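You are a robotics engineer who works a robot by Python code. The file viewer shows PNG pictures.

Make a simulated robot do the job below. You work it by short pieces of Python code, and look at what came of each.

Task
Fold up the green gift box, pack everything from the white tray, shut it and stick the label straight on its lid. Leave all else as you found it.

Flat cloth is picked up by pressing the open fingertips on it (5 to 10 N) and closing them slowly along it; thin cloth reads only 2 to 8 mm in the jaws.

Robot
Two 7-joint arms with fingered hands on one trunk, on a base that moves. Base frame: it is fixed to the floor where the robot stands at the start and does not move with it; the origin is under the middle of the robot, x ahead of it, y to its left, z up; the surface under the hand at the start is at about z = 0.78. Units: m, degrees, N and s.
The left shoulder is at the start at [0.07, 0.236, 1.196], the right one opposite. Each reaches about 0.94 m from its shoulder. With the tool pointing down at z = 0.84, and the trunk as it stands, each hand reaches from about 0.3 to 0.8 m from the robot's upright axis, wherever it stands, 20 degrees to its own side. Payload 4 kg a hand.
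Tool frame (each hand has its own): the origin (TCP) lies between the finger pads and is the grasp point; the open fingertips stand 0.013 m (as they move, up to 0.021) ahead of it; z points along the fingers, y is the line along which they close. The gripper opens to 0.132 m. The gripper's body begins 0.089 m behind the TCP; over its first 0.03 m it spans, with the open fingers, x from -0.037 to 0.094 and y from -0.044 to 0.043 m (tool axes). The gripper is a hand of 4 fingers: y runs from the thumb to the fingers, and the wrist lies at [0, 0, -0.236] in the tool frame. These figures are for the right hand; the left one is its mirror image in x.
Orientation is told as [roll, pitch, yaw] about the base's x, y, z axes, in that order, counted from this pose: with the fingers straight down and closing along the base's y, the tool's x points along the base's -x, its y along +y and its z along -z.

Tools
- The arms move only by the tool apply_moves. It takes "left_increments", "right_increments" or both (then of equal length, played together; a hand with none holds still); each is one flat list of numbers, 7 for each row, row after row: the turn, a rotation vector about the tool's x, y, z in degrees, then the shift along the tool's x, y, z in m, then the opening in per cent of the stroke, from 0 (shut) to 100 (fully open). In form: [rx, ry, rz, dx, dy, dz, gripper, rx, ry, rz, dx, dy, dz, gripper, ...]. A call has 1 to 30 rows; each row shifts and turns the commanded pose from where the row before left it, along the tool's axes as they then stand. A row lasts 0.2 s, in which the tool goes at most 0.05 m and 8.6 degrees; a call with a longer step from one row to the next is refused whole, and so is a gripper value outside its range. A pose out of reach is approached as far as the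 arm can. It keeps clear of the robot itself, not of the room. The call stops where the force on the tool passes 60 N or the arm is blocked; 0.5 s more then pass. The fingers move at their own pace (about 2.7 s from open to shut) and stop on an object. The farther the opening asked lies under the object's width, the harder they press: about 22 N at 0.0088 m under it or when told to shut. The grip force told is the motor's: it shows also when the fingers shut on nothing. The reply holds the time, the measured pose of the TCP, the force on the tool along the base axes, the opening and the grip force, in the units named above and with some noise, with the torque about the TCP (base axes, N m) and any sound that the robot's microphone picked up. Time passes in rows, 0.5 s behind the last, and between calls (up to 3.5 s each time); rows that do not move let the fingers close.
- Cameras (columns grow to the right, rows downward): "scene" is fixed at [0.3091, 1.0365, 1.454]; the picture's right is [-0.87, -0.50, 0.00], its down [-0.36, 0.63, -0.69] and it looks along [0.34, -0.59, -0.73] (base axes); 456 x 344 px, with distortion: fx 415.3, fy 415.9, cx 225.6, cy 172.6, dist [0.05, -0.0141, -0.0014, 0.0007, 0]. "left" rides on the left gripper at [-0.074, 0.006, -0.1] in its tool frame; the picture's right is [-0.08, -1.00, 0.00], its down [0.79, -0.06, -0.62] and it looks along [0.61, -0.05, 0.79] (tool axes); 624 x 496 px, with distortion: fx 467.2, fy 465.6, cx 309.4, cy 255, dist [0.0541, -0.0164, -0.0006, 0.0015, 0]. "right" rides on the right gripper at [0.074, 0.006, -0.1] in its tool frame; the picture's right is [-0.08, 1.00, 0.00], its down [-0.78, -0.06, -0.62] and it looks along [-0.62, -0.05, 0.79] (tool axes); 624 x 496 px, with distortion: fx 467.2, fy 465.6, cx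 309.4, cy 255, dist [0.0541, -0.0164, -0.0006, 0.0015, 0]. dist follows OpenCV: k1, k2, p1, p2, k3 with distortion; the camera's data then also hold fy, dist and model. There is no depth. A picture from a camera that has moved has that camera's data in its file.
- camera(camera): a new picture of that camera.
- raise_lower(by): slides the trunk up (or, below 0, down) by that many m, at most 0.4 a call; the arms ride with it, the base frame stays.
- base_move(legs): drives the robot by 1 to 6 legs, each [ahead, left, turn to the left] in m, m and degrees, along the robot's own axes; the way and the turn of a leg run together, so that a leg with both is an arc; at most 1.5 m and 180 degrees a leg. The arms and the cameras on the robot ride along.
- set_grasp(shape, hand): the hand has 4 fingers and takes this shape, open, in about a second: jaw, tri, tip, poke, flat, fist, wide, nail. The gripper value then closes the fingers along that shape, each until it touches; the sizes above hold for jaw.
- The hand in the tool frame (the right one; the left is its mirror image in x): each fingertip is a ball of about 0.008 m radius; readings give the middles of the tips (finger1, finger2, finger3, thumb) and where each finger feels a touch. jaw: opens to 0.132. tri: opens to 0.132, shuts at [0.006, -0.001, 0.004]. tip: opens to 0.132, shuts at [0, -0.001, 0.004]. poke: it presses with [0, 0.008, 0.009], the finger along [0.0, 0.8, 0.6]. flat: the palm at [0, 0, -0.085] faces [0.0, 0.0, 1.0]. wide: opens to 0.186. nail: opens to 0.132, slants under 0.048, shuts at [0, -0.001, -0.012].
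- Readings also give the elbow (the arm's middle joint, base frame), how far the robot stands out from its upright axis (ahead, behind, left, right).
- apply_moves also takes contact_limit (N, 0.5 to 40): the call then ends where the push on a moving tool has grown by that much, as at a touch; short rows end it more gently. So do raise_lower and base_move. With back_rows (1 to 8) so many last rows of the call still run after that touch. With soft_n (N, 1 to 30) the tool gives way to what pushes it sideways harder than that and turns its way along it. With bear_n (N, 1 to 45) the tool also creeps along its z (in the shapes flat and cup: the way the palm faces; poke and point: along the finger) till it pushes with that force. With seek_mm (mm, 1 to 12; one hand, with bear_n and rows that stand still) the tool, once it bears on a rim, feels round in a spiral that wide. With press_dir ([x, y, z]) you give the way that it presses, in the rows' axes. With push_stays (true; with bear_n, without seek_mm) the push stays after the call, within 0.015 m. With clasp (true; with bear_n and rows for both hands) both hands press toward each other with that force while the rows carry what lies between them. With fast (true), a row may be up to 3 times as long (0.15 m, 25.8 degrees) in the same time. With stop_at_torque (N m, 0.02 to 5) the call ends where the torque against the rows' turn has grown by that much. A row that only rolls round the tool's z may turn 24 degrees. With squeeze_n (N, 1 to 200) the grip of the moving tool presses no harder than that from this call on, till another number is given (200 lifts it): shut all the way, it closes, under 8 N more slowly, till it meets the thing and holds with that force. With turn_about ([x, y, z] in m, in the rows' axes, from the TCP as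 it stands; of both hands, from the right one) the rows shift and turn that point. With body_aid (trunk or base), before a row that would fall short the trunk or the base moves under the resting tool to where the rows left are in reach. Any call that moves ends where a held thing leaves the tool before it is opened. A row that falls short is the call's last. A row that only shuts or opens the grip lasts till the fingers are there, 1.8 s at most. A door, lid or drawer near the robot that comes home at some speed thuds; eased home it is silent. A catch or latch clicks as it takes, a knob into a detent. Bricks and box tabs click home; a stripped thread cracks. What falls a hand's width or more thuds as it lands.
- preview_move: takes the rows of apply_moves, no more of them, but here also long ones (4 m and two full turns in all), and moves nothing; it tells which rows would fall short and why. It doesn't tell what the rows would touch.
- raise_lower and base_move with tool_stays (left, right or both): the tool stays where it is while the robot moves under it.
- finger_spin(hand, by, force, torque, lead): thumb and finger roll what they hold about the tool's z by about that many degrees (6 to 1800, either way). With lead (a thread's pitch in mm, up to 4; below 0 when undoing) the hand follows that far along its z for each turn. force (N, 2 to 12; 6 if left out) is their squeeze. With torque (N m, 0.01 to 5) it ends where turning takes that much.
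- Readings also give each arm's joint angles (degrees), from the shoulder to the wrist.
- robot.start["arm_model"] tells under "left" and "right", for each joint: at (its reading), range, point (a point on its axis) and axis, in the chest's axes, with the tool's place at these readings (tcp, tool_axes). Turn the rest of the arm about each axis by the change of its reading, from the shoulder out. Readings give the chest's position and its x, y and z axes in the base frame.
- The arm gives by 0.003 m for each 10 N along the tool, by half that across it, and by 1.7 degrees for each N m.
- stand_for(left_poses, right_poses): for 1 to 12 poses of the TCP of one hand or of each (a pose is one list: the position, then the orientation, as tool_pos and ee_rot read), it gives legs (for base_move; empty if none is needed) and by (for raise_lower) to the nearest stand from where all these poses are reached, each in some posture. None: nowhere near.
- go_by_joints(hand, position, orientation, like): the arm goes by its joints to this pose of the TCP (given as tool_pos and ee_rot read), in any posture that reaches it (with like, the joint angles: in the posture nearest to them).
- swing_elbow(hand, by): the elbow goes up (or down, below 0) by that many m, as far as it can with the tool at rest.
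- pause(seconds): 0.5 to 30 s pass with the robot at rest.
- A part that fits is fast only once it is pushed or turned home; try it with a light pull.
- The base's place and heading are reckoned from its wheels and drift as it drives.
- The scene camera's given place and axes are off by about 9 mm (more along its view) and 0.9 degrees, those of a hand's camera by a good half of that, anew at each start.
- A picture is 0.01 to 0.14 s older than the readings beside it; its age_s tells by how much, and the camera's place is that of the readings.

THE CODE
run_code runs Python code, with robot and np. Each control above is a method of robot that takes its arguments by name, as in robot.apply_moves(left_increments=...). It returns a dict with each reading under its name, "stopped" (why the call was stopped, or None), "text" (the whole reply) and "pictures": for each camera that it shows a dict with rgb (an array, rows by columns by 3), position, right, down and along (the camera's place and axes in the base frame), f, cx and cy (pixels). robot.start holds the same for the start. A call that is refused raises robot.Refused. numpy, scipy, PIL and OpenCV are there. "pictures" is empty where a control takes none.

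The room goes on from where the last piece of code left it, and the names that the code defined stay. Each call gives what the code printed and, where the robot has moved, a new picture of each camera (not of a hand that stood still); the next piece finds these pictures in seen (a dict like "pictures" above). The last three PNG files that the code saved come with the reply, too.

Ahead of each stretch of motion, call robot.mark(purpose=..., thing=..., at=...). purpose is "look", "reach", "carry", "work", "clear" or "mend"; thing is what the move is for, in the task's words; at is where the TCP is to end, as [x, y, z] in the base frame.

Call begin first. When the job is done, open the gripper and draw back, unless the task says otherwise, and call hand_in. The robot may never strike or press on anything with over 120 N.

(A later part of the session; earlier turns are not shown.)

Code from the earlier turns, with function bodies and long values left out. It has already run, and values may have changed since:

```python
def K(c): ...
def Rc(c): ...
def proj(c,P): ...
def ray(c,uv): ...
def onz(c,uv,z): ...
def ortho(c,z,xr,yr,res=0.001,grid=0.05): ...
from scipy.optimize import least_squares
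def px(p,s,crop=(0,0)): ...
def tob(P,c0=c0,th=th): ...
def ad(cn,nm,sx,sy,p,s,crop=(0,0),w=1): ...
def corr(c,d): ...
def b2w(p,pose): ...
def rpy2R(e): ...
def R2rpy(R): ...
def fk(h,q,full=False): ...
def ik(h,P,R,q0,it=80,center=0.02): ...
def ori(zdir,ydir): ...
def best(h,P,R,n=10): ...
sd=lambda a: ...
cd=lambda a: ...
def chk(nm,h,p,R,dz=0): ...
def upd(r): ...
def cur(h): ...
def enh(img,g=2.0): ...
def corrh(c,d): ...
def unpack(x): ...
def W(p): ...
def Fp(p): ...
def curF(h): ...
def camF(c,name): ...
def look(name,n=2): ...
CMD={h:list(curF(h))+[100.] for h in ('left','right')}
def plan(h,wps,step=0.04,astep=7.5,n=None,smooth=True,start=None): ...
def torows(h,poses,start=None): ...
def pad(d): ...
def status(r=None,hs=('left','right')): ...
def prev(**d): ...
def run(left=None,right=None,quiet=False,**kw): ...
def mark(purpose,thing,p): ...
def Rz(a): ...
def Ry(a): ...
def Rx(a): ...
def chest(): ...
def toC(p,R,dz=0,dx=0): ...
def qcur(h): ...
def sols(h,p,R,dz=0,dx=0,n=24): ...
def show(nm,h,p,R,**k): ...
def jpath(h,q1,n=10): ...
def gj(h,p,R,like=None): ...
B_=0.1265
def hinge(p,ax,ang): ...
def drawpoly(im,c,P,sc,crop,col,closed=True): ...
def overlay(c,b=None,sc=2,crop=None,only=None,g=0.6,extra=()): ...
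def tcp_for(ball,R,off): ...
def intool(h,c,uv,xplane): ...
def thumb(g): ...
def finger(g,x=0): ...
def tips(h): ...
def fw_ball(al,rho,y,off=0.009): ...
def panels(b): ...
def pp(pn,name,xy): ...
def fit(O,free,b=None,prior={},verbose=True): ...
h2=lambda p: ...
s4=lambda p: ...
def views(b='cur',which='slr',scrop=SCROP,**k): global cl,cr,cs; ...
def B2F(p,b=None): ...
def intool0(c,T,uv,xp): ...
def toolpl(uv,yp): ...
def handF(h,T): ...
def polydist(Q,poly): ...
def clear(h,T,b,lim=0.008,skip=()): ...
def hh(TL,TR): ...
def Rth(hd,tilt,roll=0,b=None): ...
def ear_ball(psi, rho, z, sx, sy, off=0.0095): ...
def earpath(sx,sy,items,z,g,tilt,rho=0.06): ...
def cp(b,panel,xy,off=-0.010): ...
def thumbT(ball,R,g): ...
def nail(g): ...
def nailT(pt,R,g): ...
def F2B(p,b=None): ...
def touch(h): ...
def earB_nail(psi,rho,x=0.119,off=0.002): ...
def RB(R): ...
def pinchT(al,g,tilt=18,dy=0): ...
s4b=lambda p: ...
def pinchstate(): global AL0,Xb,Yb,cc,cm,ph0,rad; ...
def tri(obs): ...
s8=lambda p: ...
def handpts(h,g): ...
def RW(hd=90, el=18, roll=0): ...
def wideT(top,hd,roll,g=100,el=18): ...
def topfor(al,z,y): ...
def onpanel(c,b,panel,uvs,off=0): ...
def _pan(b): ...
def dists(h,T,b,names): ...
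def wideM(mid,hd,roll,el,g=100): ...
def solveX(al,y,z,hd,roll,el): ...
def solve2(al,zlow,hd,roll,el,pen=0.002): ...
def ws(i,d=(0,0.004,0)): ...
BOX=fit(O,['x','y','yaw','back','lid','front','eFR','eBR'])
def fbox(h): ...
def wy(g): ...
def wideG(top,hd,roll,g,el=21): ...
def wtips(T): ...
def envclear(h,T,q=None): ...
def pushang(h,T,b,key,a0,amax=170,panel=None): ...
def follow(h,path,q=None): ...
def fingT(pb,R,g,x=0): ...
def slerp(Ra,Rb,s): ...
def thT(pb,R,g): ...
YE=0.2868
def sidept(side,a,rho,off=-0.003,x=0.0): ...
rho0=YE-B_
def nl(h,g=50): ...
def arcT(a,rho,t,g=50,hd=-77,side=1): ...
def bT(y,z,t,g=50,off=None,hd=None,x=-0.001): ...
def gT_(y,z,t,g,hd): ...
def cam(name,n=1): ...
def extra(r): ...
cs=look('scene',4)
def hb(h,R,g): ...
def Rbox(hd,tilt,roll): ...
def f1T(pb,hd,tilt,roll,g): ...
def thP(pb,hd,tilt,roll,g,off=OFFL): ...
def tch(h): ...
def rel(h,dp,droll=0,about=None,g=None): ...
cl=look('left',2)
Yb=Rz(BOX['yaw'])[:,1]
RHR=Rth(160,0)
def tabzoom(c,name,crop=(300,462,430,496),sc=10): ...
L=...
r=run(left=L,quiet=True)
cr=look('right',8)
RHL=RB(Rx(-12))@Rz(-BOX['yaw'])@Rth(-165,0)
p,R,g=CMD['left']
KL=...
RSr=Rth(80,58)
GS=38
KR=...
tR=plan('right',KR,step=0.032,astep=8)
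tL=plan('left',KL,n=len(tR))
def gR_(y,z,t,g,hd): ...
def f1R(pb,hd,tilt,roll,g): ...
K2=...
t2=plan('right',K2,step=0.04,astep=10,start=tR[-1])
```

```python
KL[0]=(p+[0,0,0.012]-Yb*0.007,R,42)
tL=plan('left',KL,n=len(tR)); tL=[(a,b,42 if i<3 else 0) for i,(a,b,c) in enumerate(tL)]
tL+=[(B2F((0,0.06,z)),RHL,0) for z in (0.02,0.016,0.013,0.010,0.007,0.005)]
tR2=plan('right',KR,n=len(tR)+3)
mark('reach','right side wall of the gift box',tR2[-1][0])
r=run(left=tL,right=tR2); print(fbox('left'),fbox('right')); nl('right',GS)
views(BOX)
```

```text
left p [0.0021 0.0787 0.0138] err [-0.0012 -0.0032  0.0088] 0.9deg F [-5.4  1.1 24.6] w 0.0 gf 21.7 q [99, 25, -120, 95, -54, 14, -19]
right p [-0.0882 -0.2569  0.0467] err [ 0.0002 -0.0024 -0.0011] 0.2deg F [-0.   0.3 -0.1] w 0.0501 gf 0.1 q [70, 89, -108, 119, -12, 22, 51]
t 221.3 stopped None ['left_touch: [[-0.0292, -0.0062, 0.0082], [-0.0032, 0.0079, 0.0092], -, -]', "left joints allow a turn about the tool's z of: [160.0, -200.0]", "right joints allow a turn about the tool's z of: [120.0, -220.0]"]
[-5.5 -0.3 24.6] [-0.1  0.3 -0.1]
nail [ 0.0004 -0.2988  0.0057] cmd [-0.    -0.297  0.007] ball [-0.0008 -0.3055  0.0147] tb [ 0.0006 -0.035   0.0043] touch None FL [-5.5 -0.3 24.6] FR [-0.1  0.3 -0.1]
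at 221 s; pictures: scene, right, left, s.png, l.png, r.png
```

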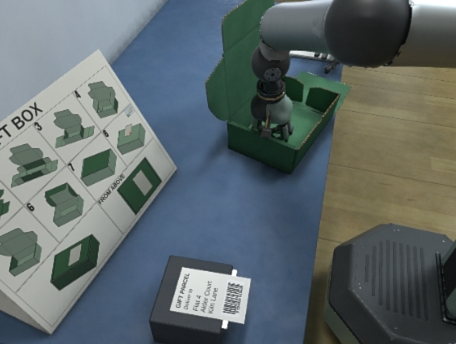

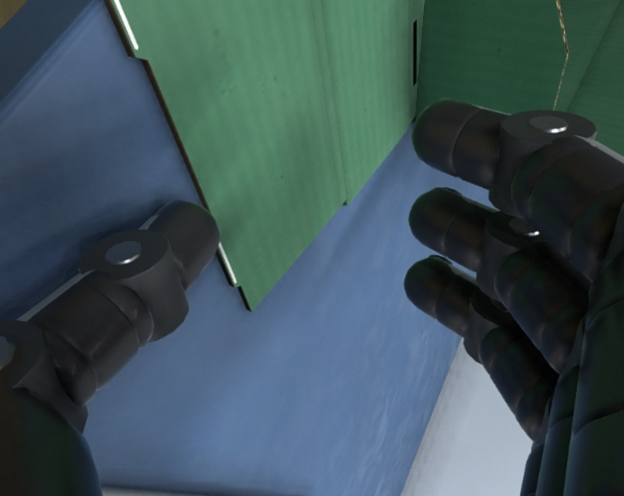

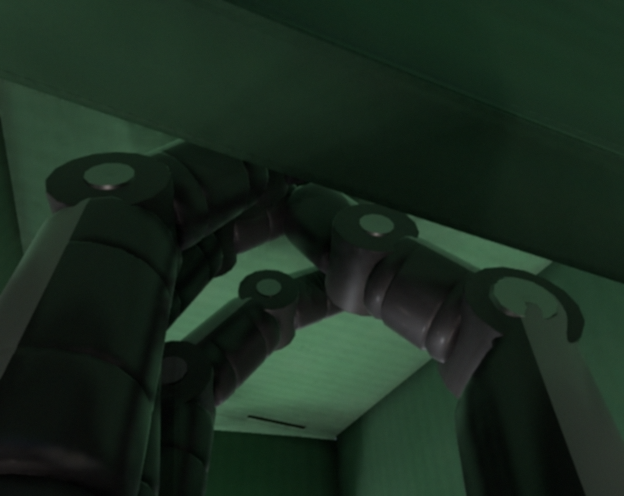

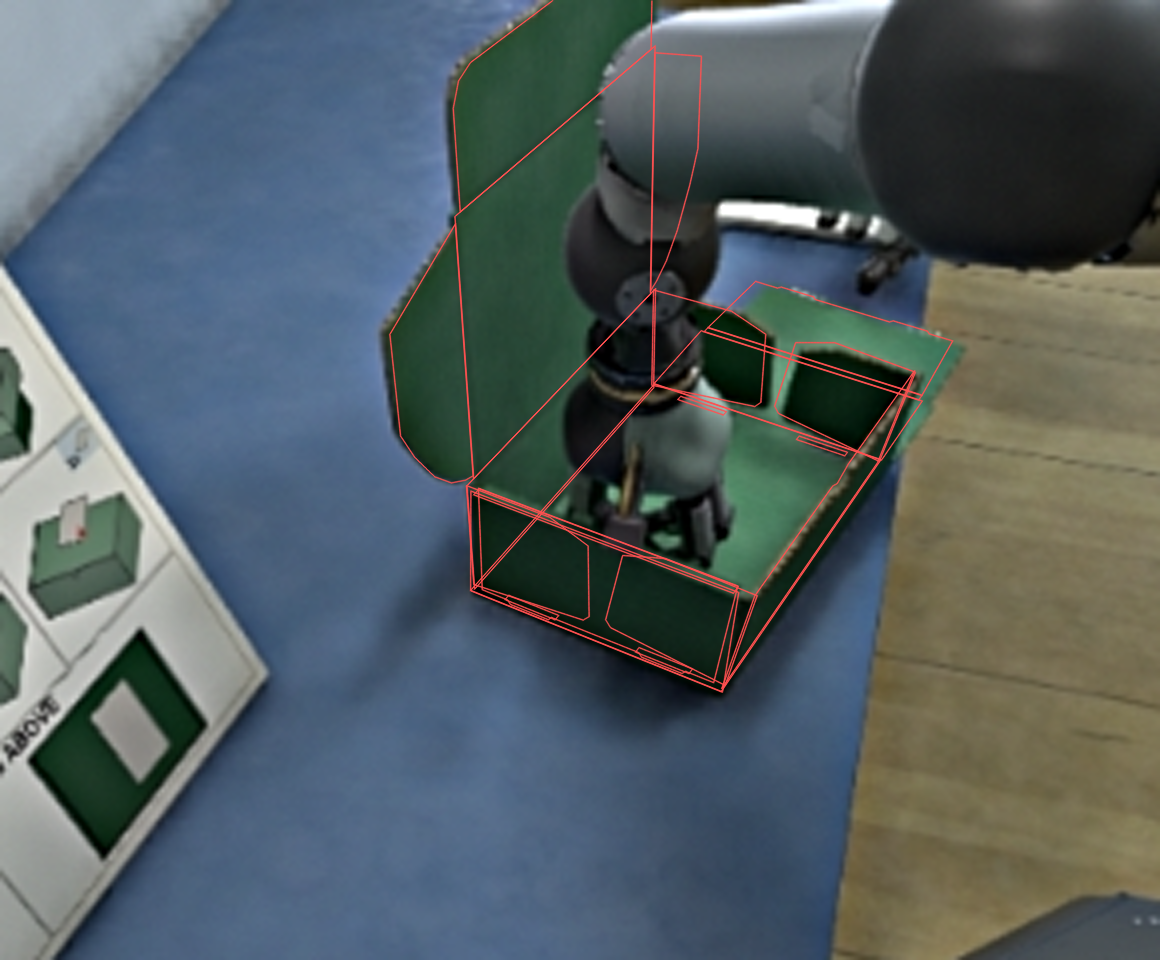

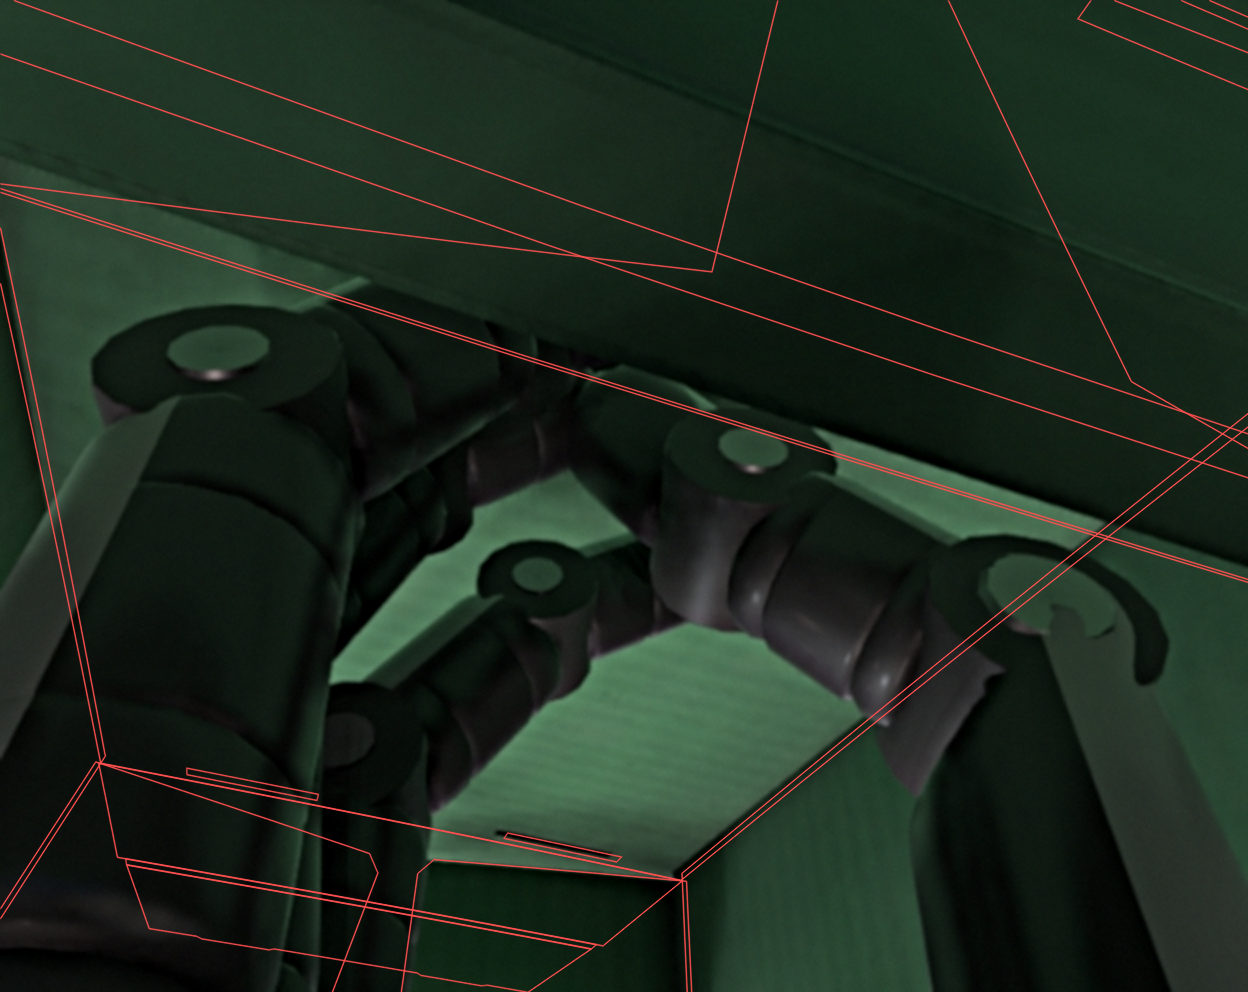

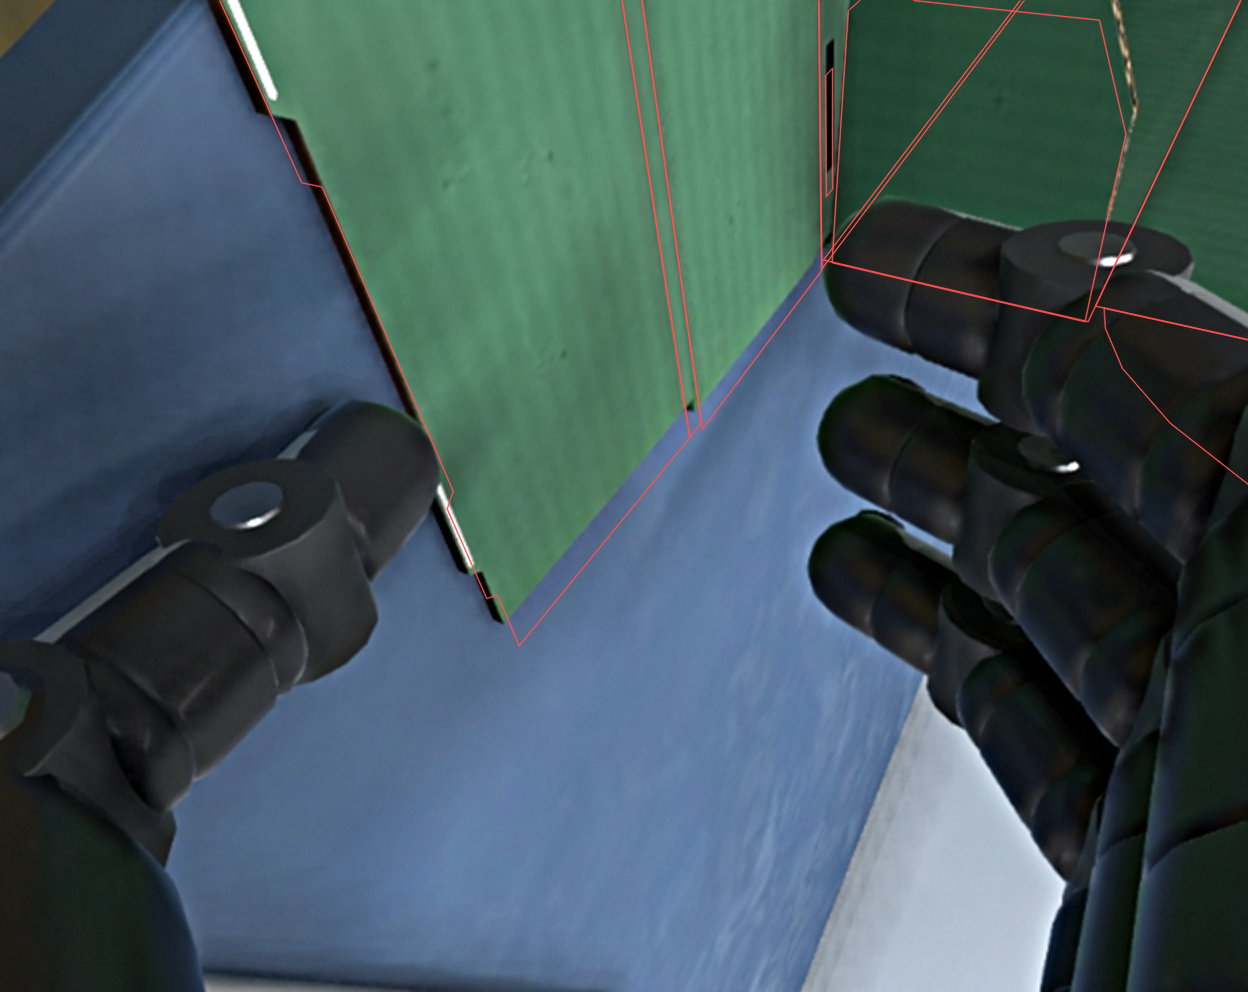

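```python
import inspect
views(BOX)
```

```text
at 221 s; pictures: s.png, l.png, r.png
```

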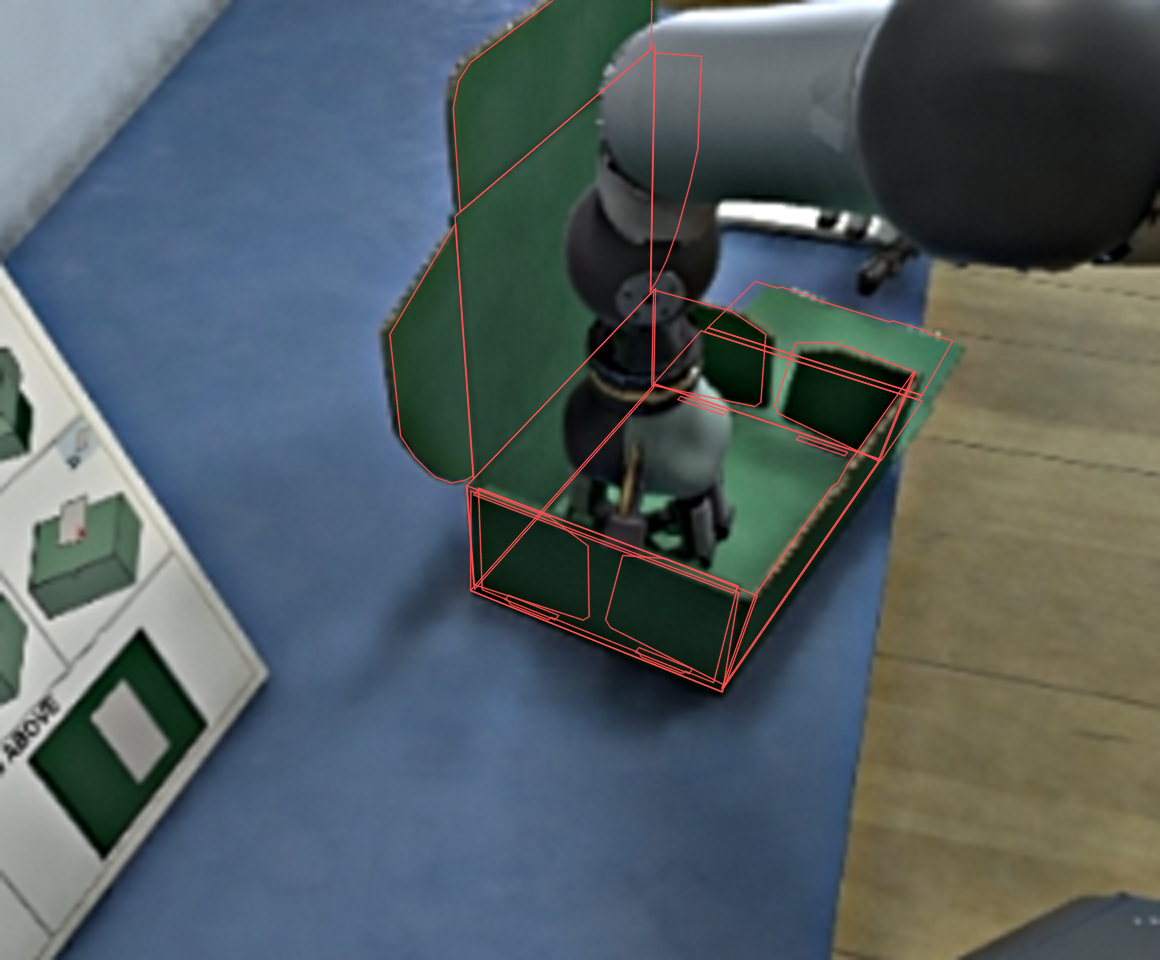

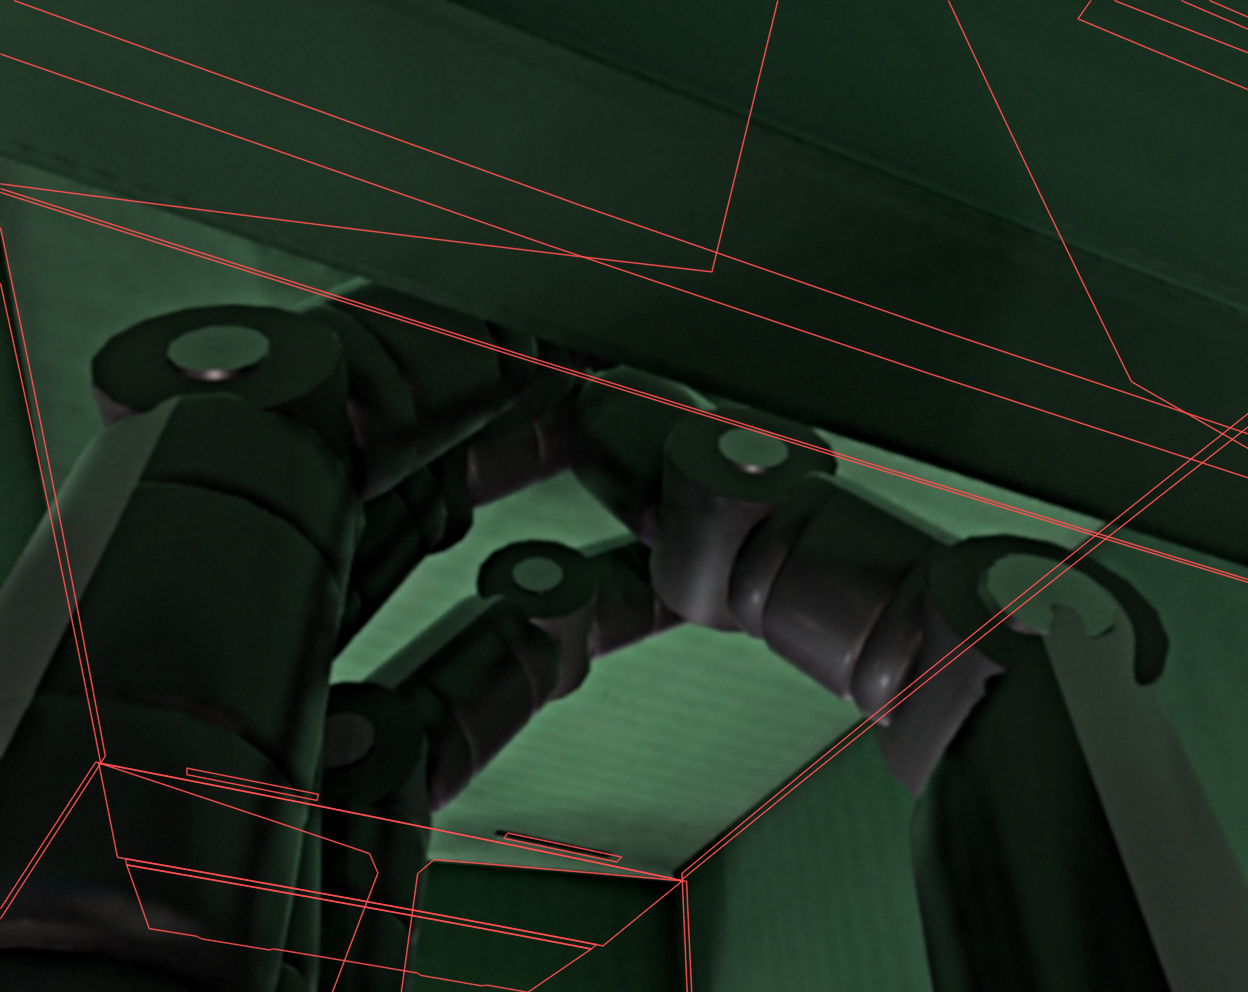

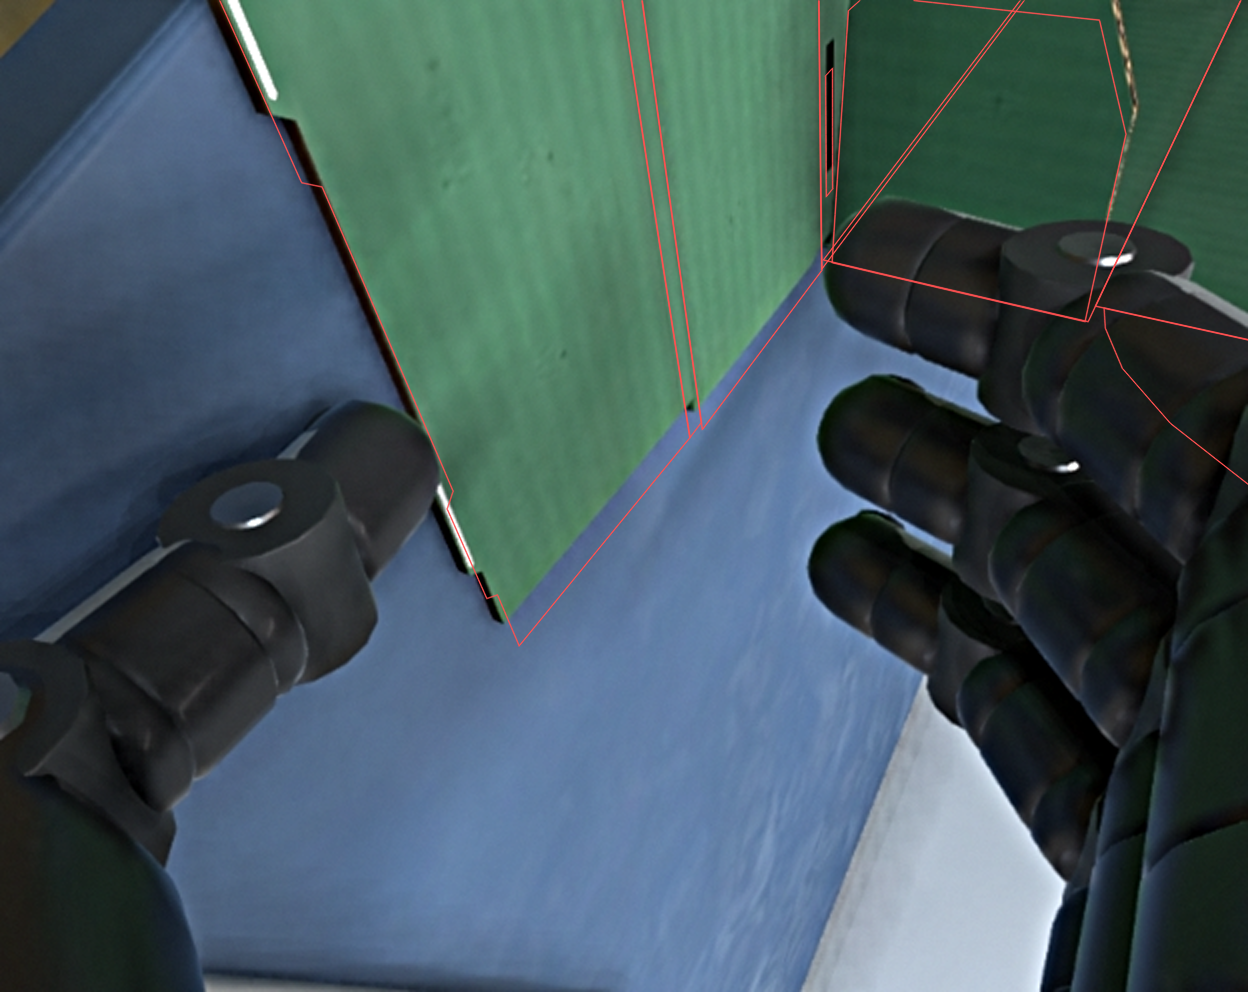

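```python
print(list(panels(BOX).keys()))
pn=panels(dict(BOX,x=0,y=0,yaw=0))
print(pn['iR'].round(4)); print(pn['sR'].round(4))
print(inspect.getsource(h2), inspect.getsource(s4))
print(onpanel(cr,BOX,'iR',np.array([h2(503,622),h2(689,408),h2(272,113),h2(470,572),h2(295,121)])))
print(onpanel(cl,BOX,'base',np.array([h2(676,876),h2(497,832),h2(614,858)])))
print(onpanel(cr,BOX,'base',np.array([h2(830,42),h2(829,172)])))
```

```text
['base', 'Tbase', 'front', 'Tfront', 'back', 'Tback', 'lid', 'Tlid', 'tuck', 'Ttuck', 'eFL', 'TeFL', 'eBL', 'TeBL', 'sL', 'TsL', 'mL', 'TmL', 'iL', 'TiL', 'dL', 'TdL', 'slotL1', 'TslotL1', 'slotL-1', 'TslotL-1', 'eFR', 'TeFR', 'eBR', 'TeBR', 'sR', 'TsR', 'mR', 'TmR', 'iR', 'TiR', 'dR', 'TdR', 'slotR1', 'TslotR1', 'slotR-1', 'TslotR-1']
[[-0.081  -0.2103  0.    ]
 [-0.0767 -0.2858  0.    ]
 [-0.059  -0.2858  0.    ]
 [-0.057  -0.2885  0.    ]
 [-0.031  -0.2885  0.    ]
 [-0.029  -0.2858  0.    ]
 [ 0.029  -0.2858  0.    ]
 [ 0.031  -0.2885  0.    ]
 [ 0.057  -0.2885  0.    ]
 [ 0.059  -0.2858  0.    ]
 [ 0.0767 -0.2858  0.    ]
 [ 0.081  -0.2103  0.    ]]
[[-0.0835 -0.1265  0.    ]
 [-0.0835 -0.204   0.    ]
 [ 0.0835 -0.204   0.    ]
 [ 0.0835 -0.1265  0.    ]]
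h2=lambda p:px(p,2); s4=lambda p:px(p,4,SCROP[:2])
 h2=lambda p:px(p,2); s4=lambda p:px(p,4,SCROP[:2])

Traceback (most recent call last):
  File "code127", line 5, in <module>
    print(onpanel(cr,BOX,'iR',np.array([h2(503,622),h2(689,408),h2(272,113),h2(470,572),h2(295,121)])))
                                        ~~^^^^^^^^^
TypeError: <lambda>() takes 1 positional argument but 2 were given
at 221 s; pictures: none, as the robot has not moved
```

```python
H=lambda *a:np.array([h2(p) for p in a])
print(onpanel(cr,BOX,'iR',H((503,622),(689,408),(272,113),(470,572),(295,121))))
print(onpanel(cl,BOX,'base',H((676,876),(497,832),(614,858))))
print(onpanel(cr,BOX,'base',H((830,42),(829,172))))
O=[(cr,'iR',(0.0767,-0.2858),h2((507,620))),(cr,'sR',(0.0835,-0.204),h2((694,406))),(cl,'base',(0.083,-0.1265),h2((676,876))),(cr,'iR',(-0.029,-0.2858),h2((297,121))),
(cr,'base',((0.083,-0.1265),(0.083,0.1265)),h2((822,252)))]
pn=panels(dict(BOX,x=0,y=0,yaw=0)); print(pn['slotR1'])
b=fit(O[:4],['x','y','yaw'])
```

```text
[[ 0.06661901 -0.28713787]
 [ 0.07246569 -0.20847742]
 [-0.03987562 -0.28824723]
 [ 0.04770173 -0.28951726]
 [-0.03765556 -0.28557051]]
[[ 0.0806527  -0.12425755]
 [ 0.0239678  -0.11944443]
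 [ 0.05968058 -0.12054805]]
[[ 0.01963409 -0.11950724]
 [ 0.05485365 -0.12037798]]
[[ 0.0267 -0.1182  0.    ]
 [ 0.0611 -0.1182  0.    ]
 [ 0.0611 -0.1227  0.    ]
 [ 0.0267 -0.1227  0.    ]]
{'x': -0.0176, 'y': 0.0259, 'yaw': -16.1} res [1.6 2.3 8.4 1. ]
at 221 s; pictures: none, as the robot has not moved
```

```python
O2=O[:4]+[(cs,'iR',(-0.0767,-0.2858),s4((965,347))),(cs,'base',(-0.083,0.1265),s4((724,690))),(cs,'base',(0.083,0.1265),s4((472,590)))]
b=fit(O2,['x','y','yaw'])
# balance: hand cameras weigh too much per mm, use metric residuals
def mfit(O,b0):
    def rs(x):
        bb=dict(b0,x=x[0],y=x[1],yaw=x[2]); r=[]
        for c,name,xy,uv in O: r+=list((onpanel(c,bb,name,np.array([uv]))[0]-np.array(xy))*1000)
        return np.array(r)
    s=least_squares(rs,[b0['x'],b0['y'],b0['yaw']],x_scale=[.001,.001,.5]); print(s.x.round(4),s.fun.round(1)); return dict(b0,x=s.x[0],y=s.x[1],yaw=s.x[2])
b=mfit(O2,BOX)
```

```text
{'x': -0.017, 'y': 0.0257, 'yaw': -16.3} res [1.8 2.5 7.9 1.3 0.7 1.2 0.7]
[-1.61000e-02  2.55000e-02 -1.65494e+01] [-0.4  0.7 -2.3 -1.1  3.6  3.3  0.5 -0.6 -1.7  1.3  0.  -3.9  0.3  0.3]
at 221 s; pictures: none, as the robot has not moved
```

```python
BOX.update(x=-0.0155,y=0.025,yaw=-16.4)
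Xb=Rz(BOX['yaw'])[:,0]; Yb=Rz(BOX['yaw'])[:,1]
nl('right',GS)
print(F2B(curF('left')[0]), rho0, YE, B_)
print(nail(38),thumb(38))
```

```text
nail [ 0.0082 -0.2989  0.0057] cmd [ 0.0077 -0.2971  0.007 ] ball [ 0.0071 -0.3056  0.0147] tb [ 0.0006 -0.035   0.0043] touch None FL [-5.5 -0.4 24.6] FR [-0.1  0.3 -0.1]
[0.00166856 0.05651239 0.01378221] 0.1603 0.2868 0.1265
[ 0.      -0.03908  0.0145 ] [ 0.      -0.03508  0.004  ]
at 221 s; pictures: none, as the robot has not moved
```

```python
RSr=Rth(80,58)
T1_=nailT(B2F((0.004,-0.2935,0.001)),RSr,GS)
T2_=nailT(B2F((0.002,-0.291,-0.0025)),RSr,GS)
mark('reach','right side flap of the gift box',T2_[0])
r=run(right=[T1_,T2_],quiet=True); nl('right',GS); print(r['stopped'],extra(r))
```

```text
nail [ 0.0018 -0.2946 -0.0003] cmd [ 0.002  -0.291  -0.0025] ball [ 0.0006 -0.3013  0.0086] tb [-0.0004 -0.0335  0.0027] touch [ 0.0005 -0.3009 -0.0017] FL [-3.7  0.1 24.6] FR [0.2 0.6 1.3]
None []
at 223 s; pictures: scene, right
```

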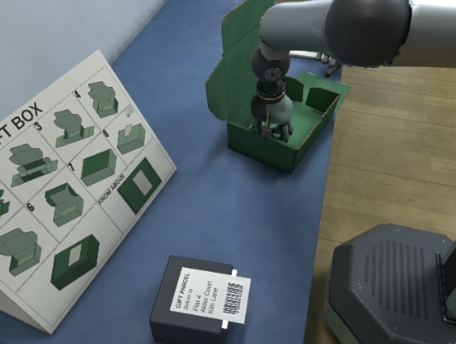

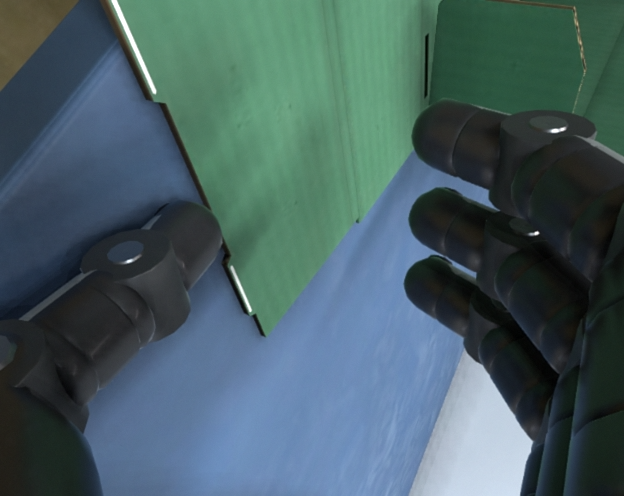

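```python
Ts=[nailT(B2F((0.001,y,-0.003)),RSr,GS) for y in (-0.287,-0.2835,-0.2805)]
mark('work','right side flap of the gift box',Ts[-1][0])
r=run(right=Ts,quiet=True); nl('right',GS); print(r['stopped'],extra(r)); views(BOX,'r')
```

```text
nail [ 1.000e-04 -2.842e-01 -2.700e-03] cmd [ 0.001  -0.2805 -0.003 ] ball [-0.0011 -0.2908  0.0063] tb [ 0.0003 -0.0338  0.004 ] touch [-0.002  -0.2887 -0.0021] FL [-3.5  1.9 23.2] FR [ 0.4 -3.3  5.2]
None []
at 224 s; pictures: scene, right, r.png
```

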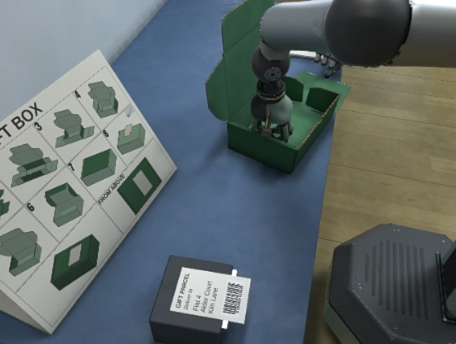

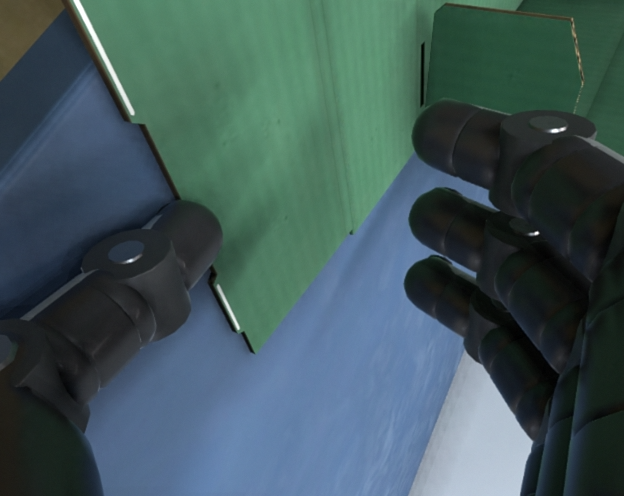

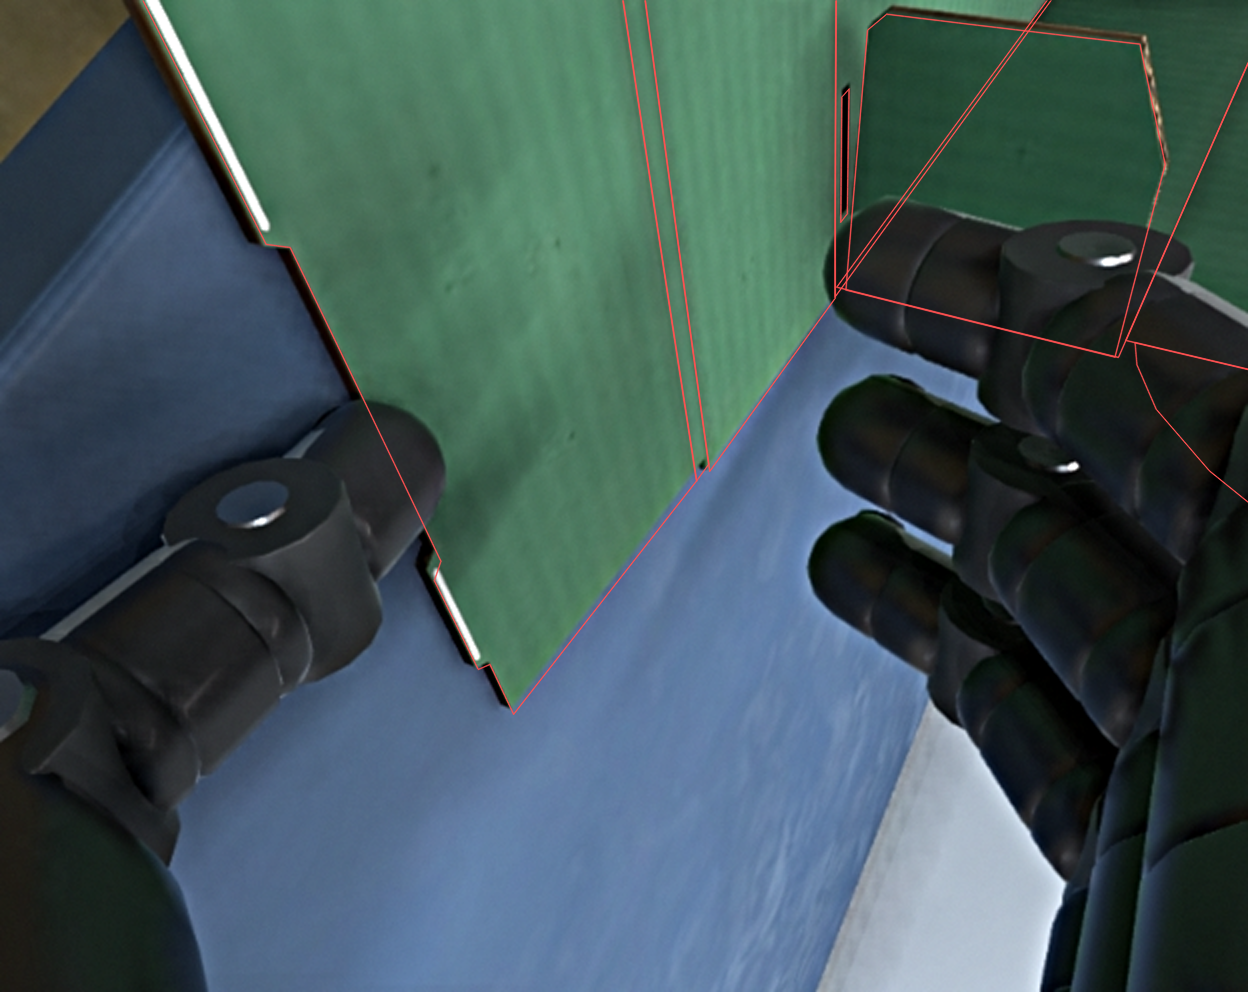

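```python
OFFR=np.array([0,0.002,0.0005])
def arcR(a,d,tilt=None,off=-0.0038):
    return nailT(sidept(-1,a,rho0-d,off)+RB(np.eye(3))@OFFR,Rth(80,58+0.14*a if tilt is None else tilt),GS)
Ts=[arcR(a,d) for a,d in zip((0,0.4,1,2,3.5,5.5,8),(0.007,0.007,0.0072,0.0075,0.008,0.008,0.008))]
mark('work','right side flap of the gift box',arcR(60,0.010)[0])
r=run(right=Ts,quiet=True); nl('right',GS); print(r['stopped'],extra(r)); views(dict(BOX,sR=8),'r')
```

```text
nail [ 1.000e-04 -2.823e-01  1.280e-02] cmd [-0.     -0.2758  0.0179] ball [-0.0012 -0.2891  0.0216] tb [ 0.0002 -0.0367  0.0041] touch [-0.0053 -0.2823  0.0122] FL [-4.4  1.2 24.6] FR [ 1.8 -6.   0.5]
None []
at 226 s; pictures: scene, right, r.png
```

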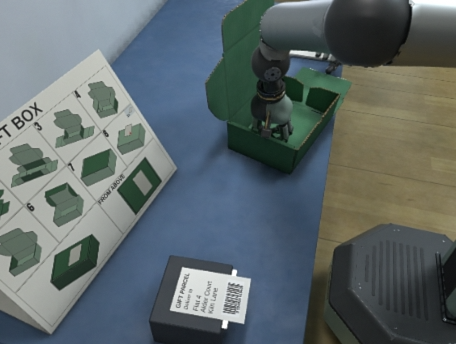

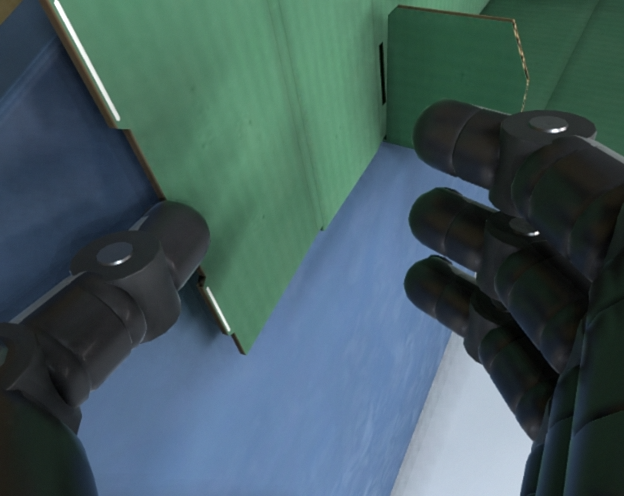

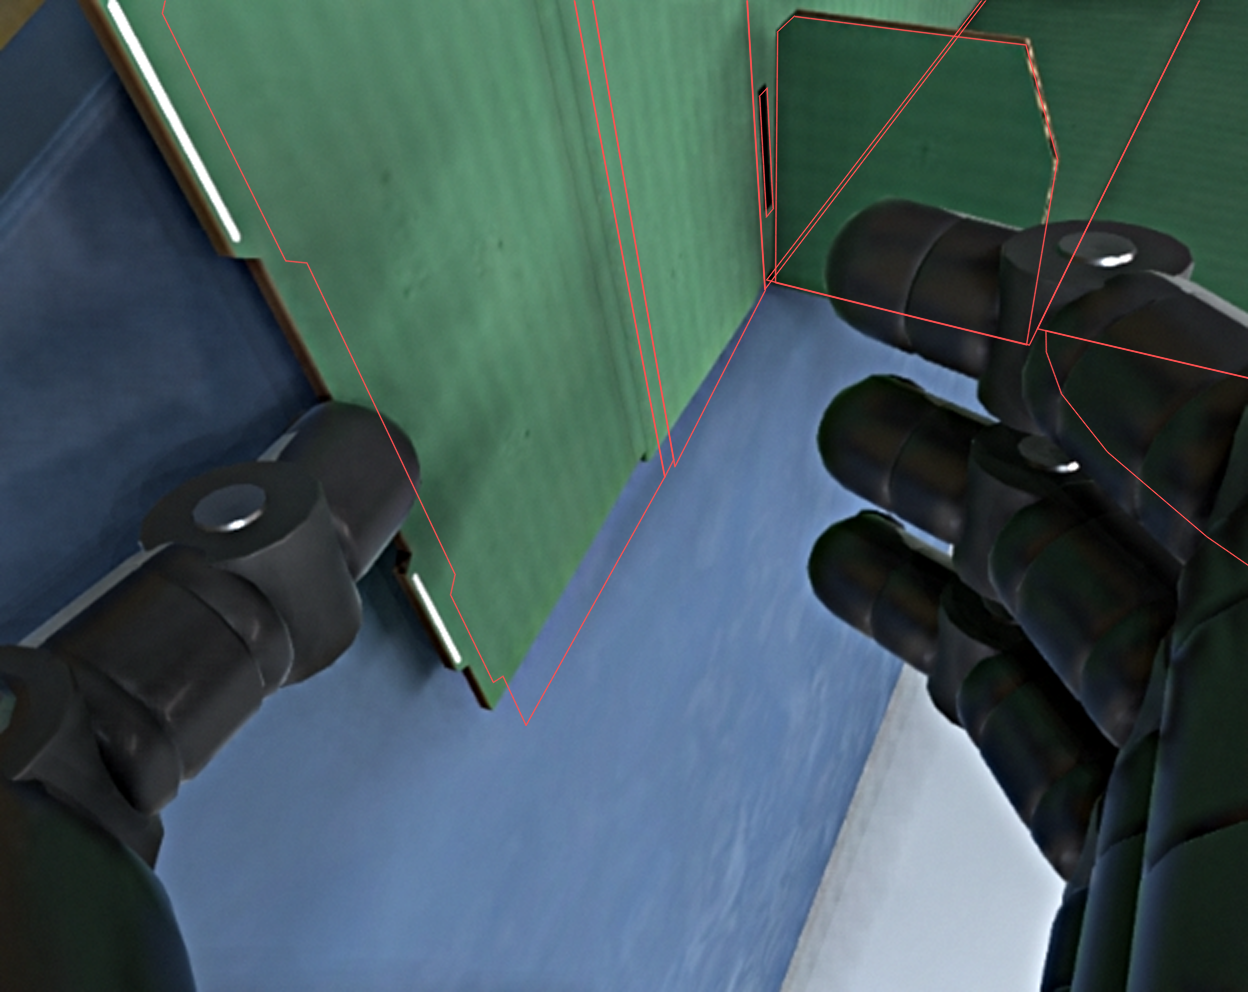

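```python
As=[11,15,20,26,32,38,44,50,56]
Ts=[arcR(a,np.interp(a,[8,57],[0.008,0.010])) for a in As]
for T,a in list(zip(Ts,As))[::3]: print(a,clear('right',T,dict(BOX,sR=a-2),skip=('iR',)))
r=run(right=Ts,quiet=True); nl('right',GS); print(r['stopped'],extra(r)); views(dict(BOX,sR=53),'sr')
```

```text
11 []
26 []
44 []
nail [-0.0006 -0.2148  0.1224] cmd [-0.     -0.2117  0.123 ] ball [-0.002  -0.2226  0.1304] tb [ 0.     -0.0338  0.0028] touch None FL [-4.3  1.  24.4] FR [-0.   0.3 -0.2]
None []
at 228 s; pictures: scene, right, s.png, r.png
```

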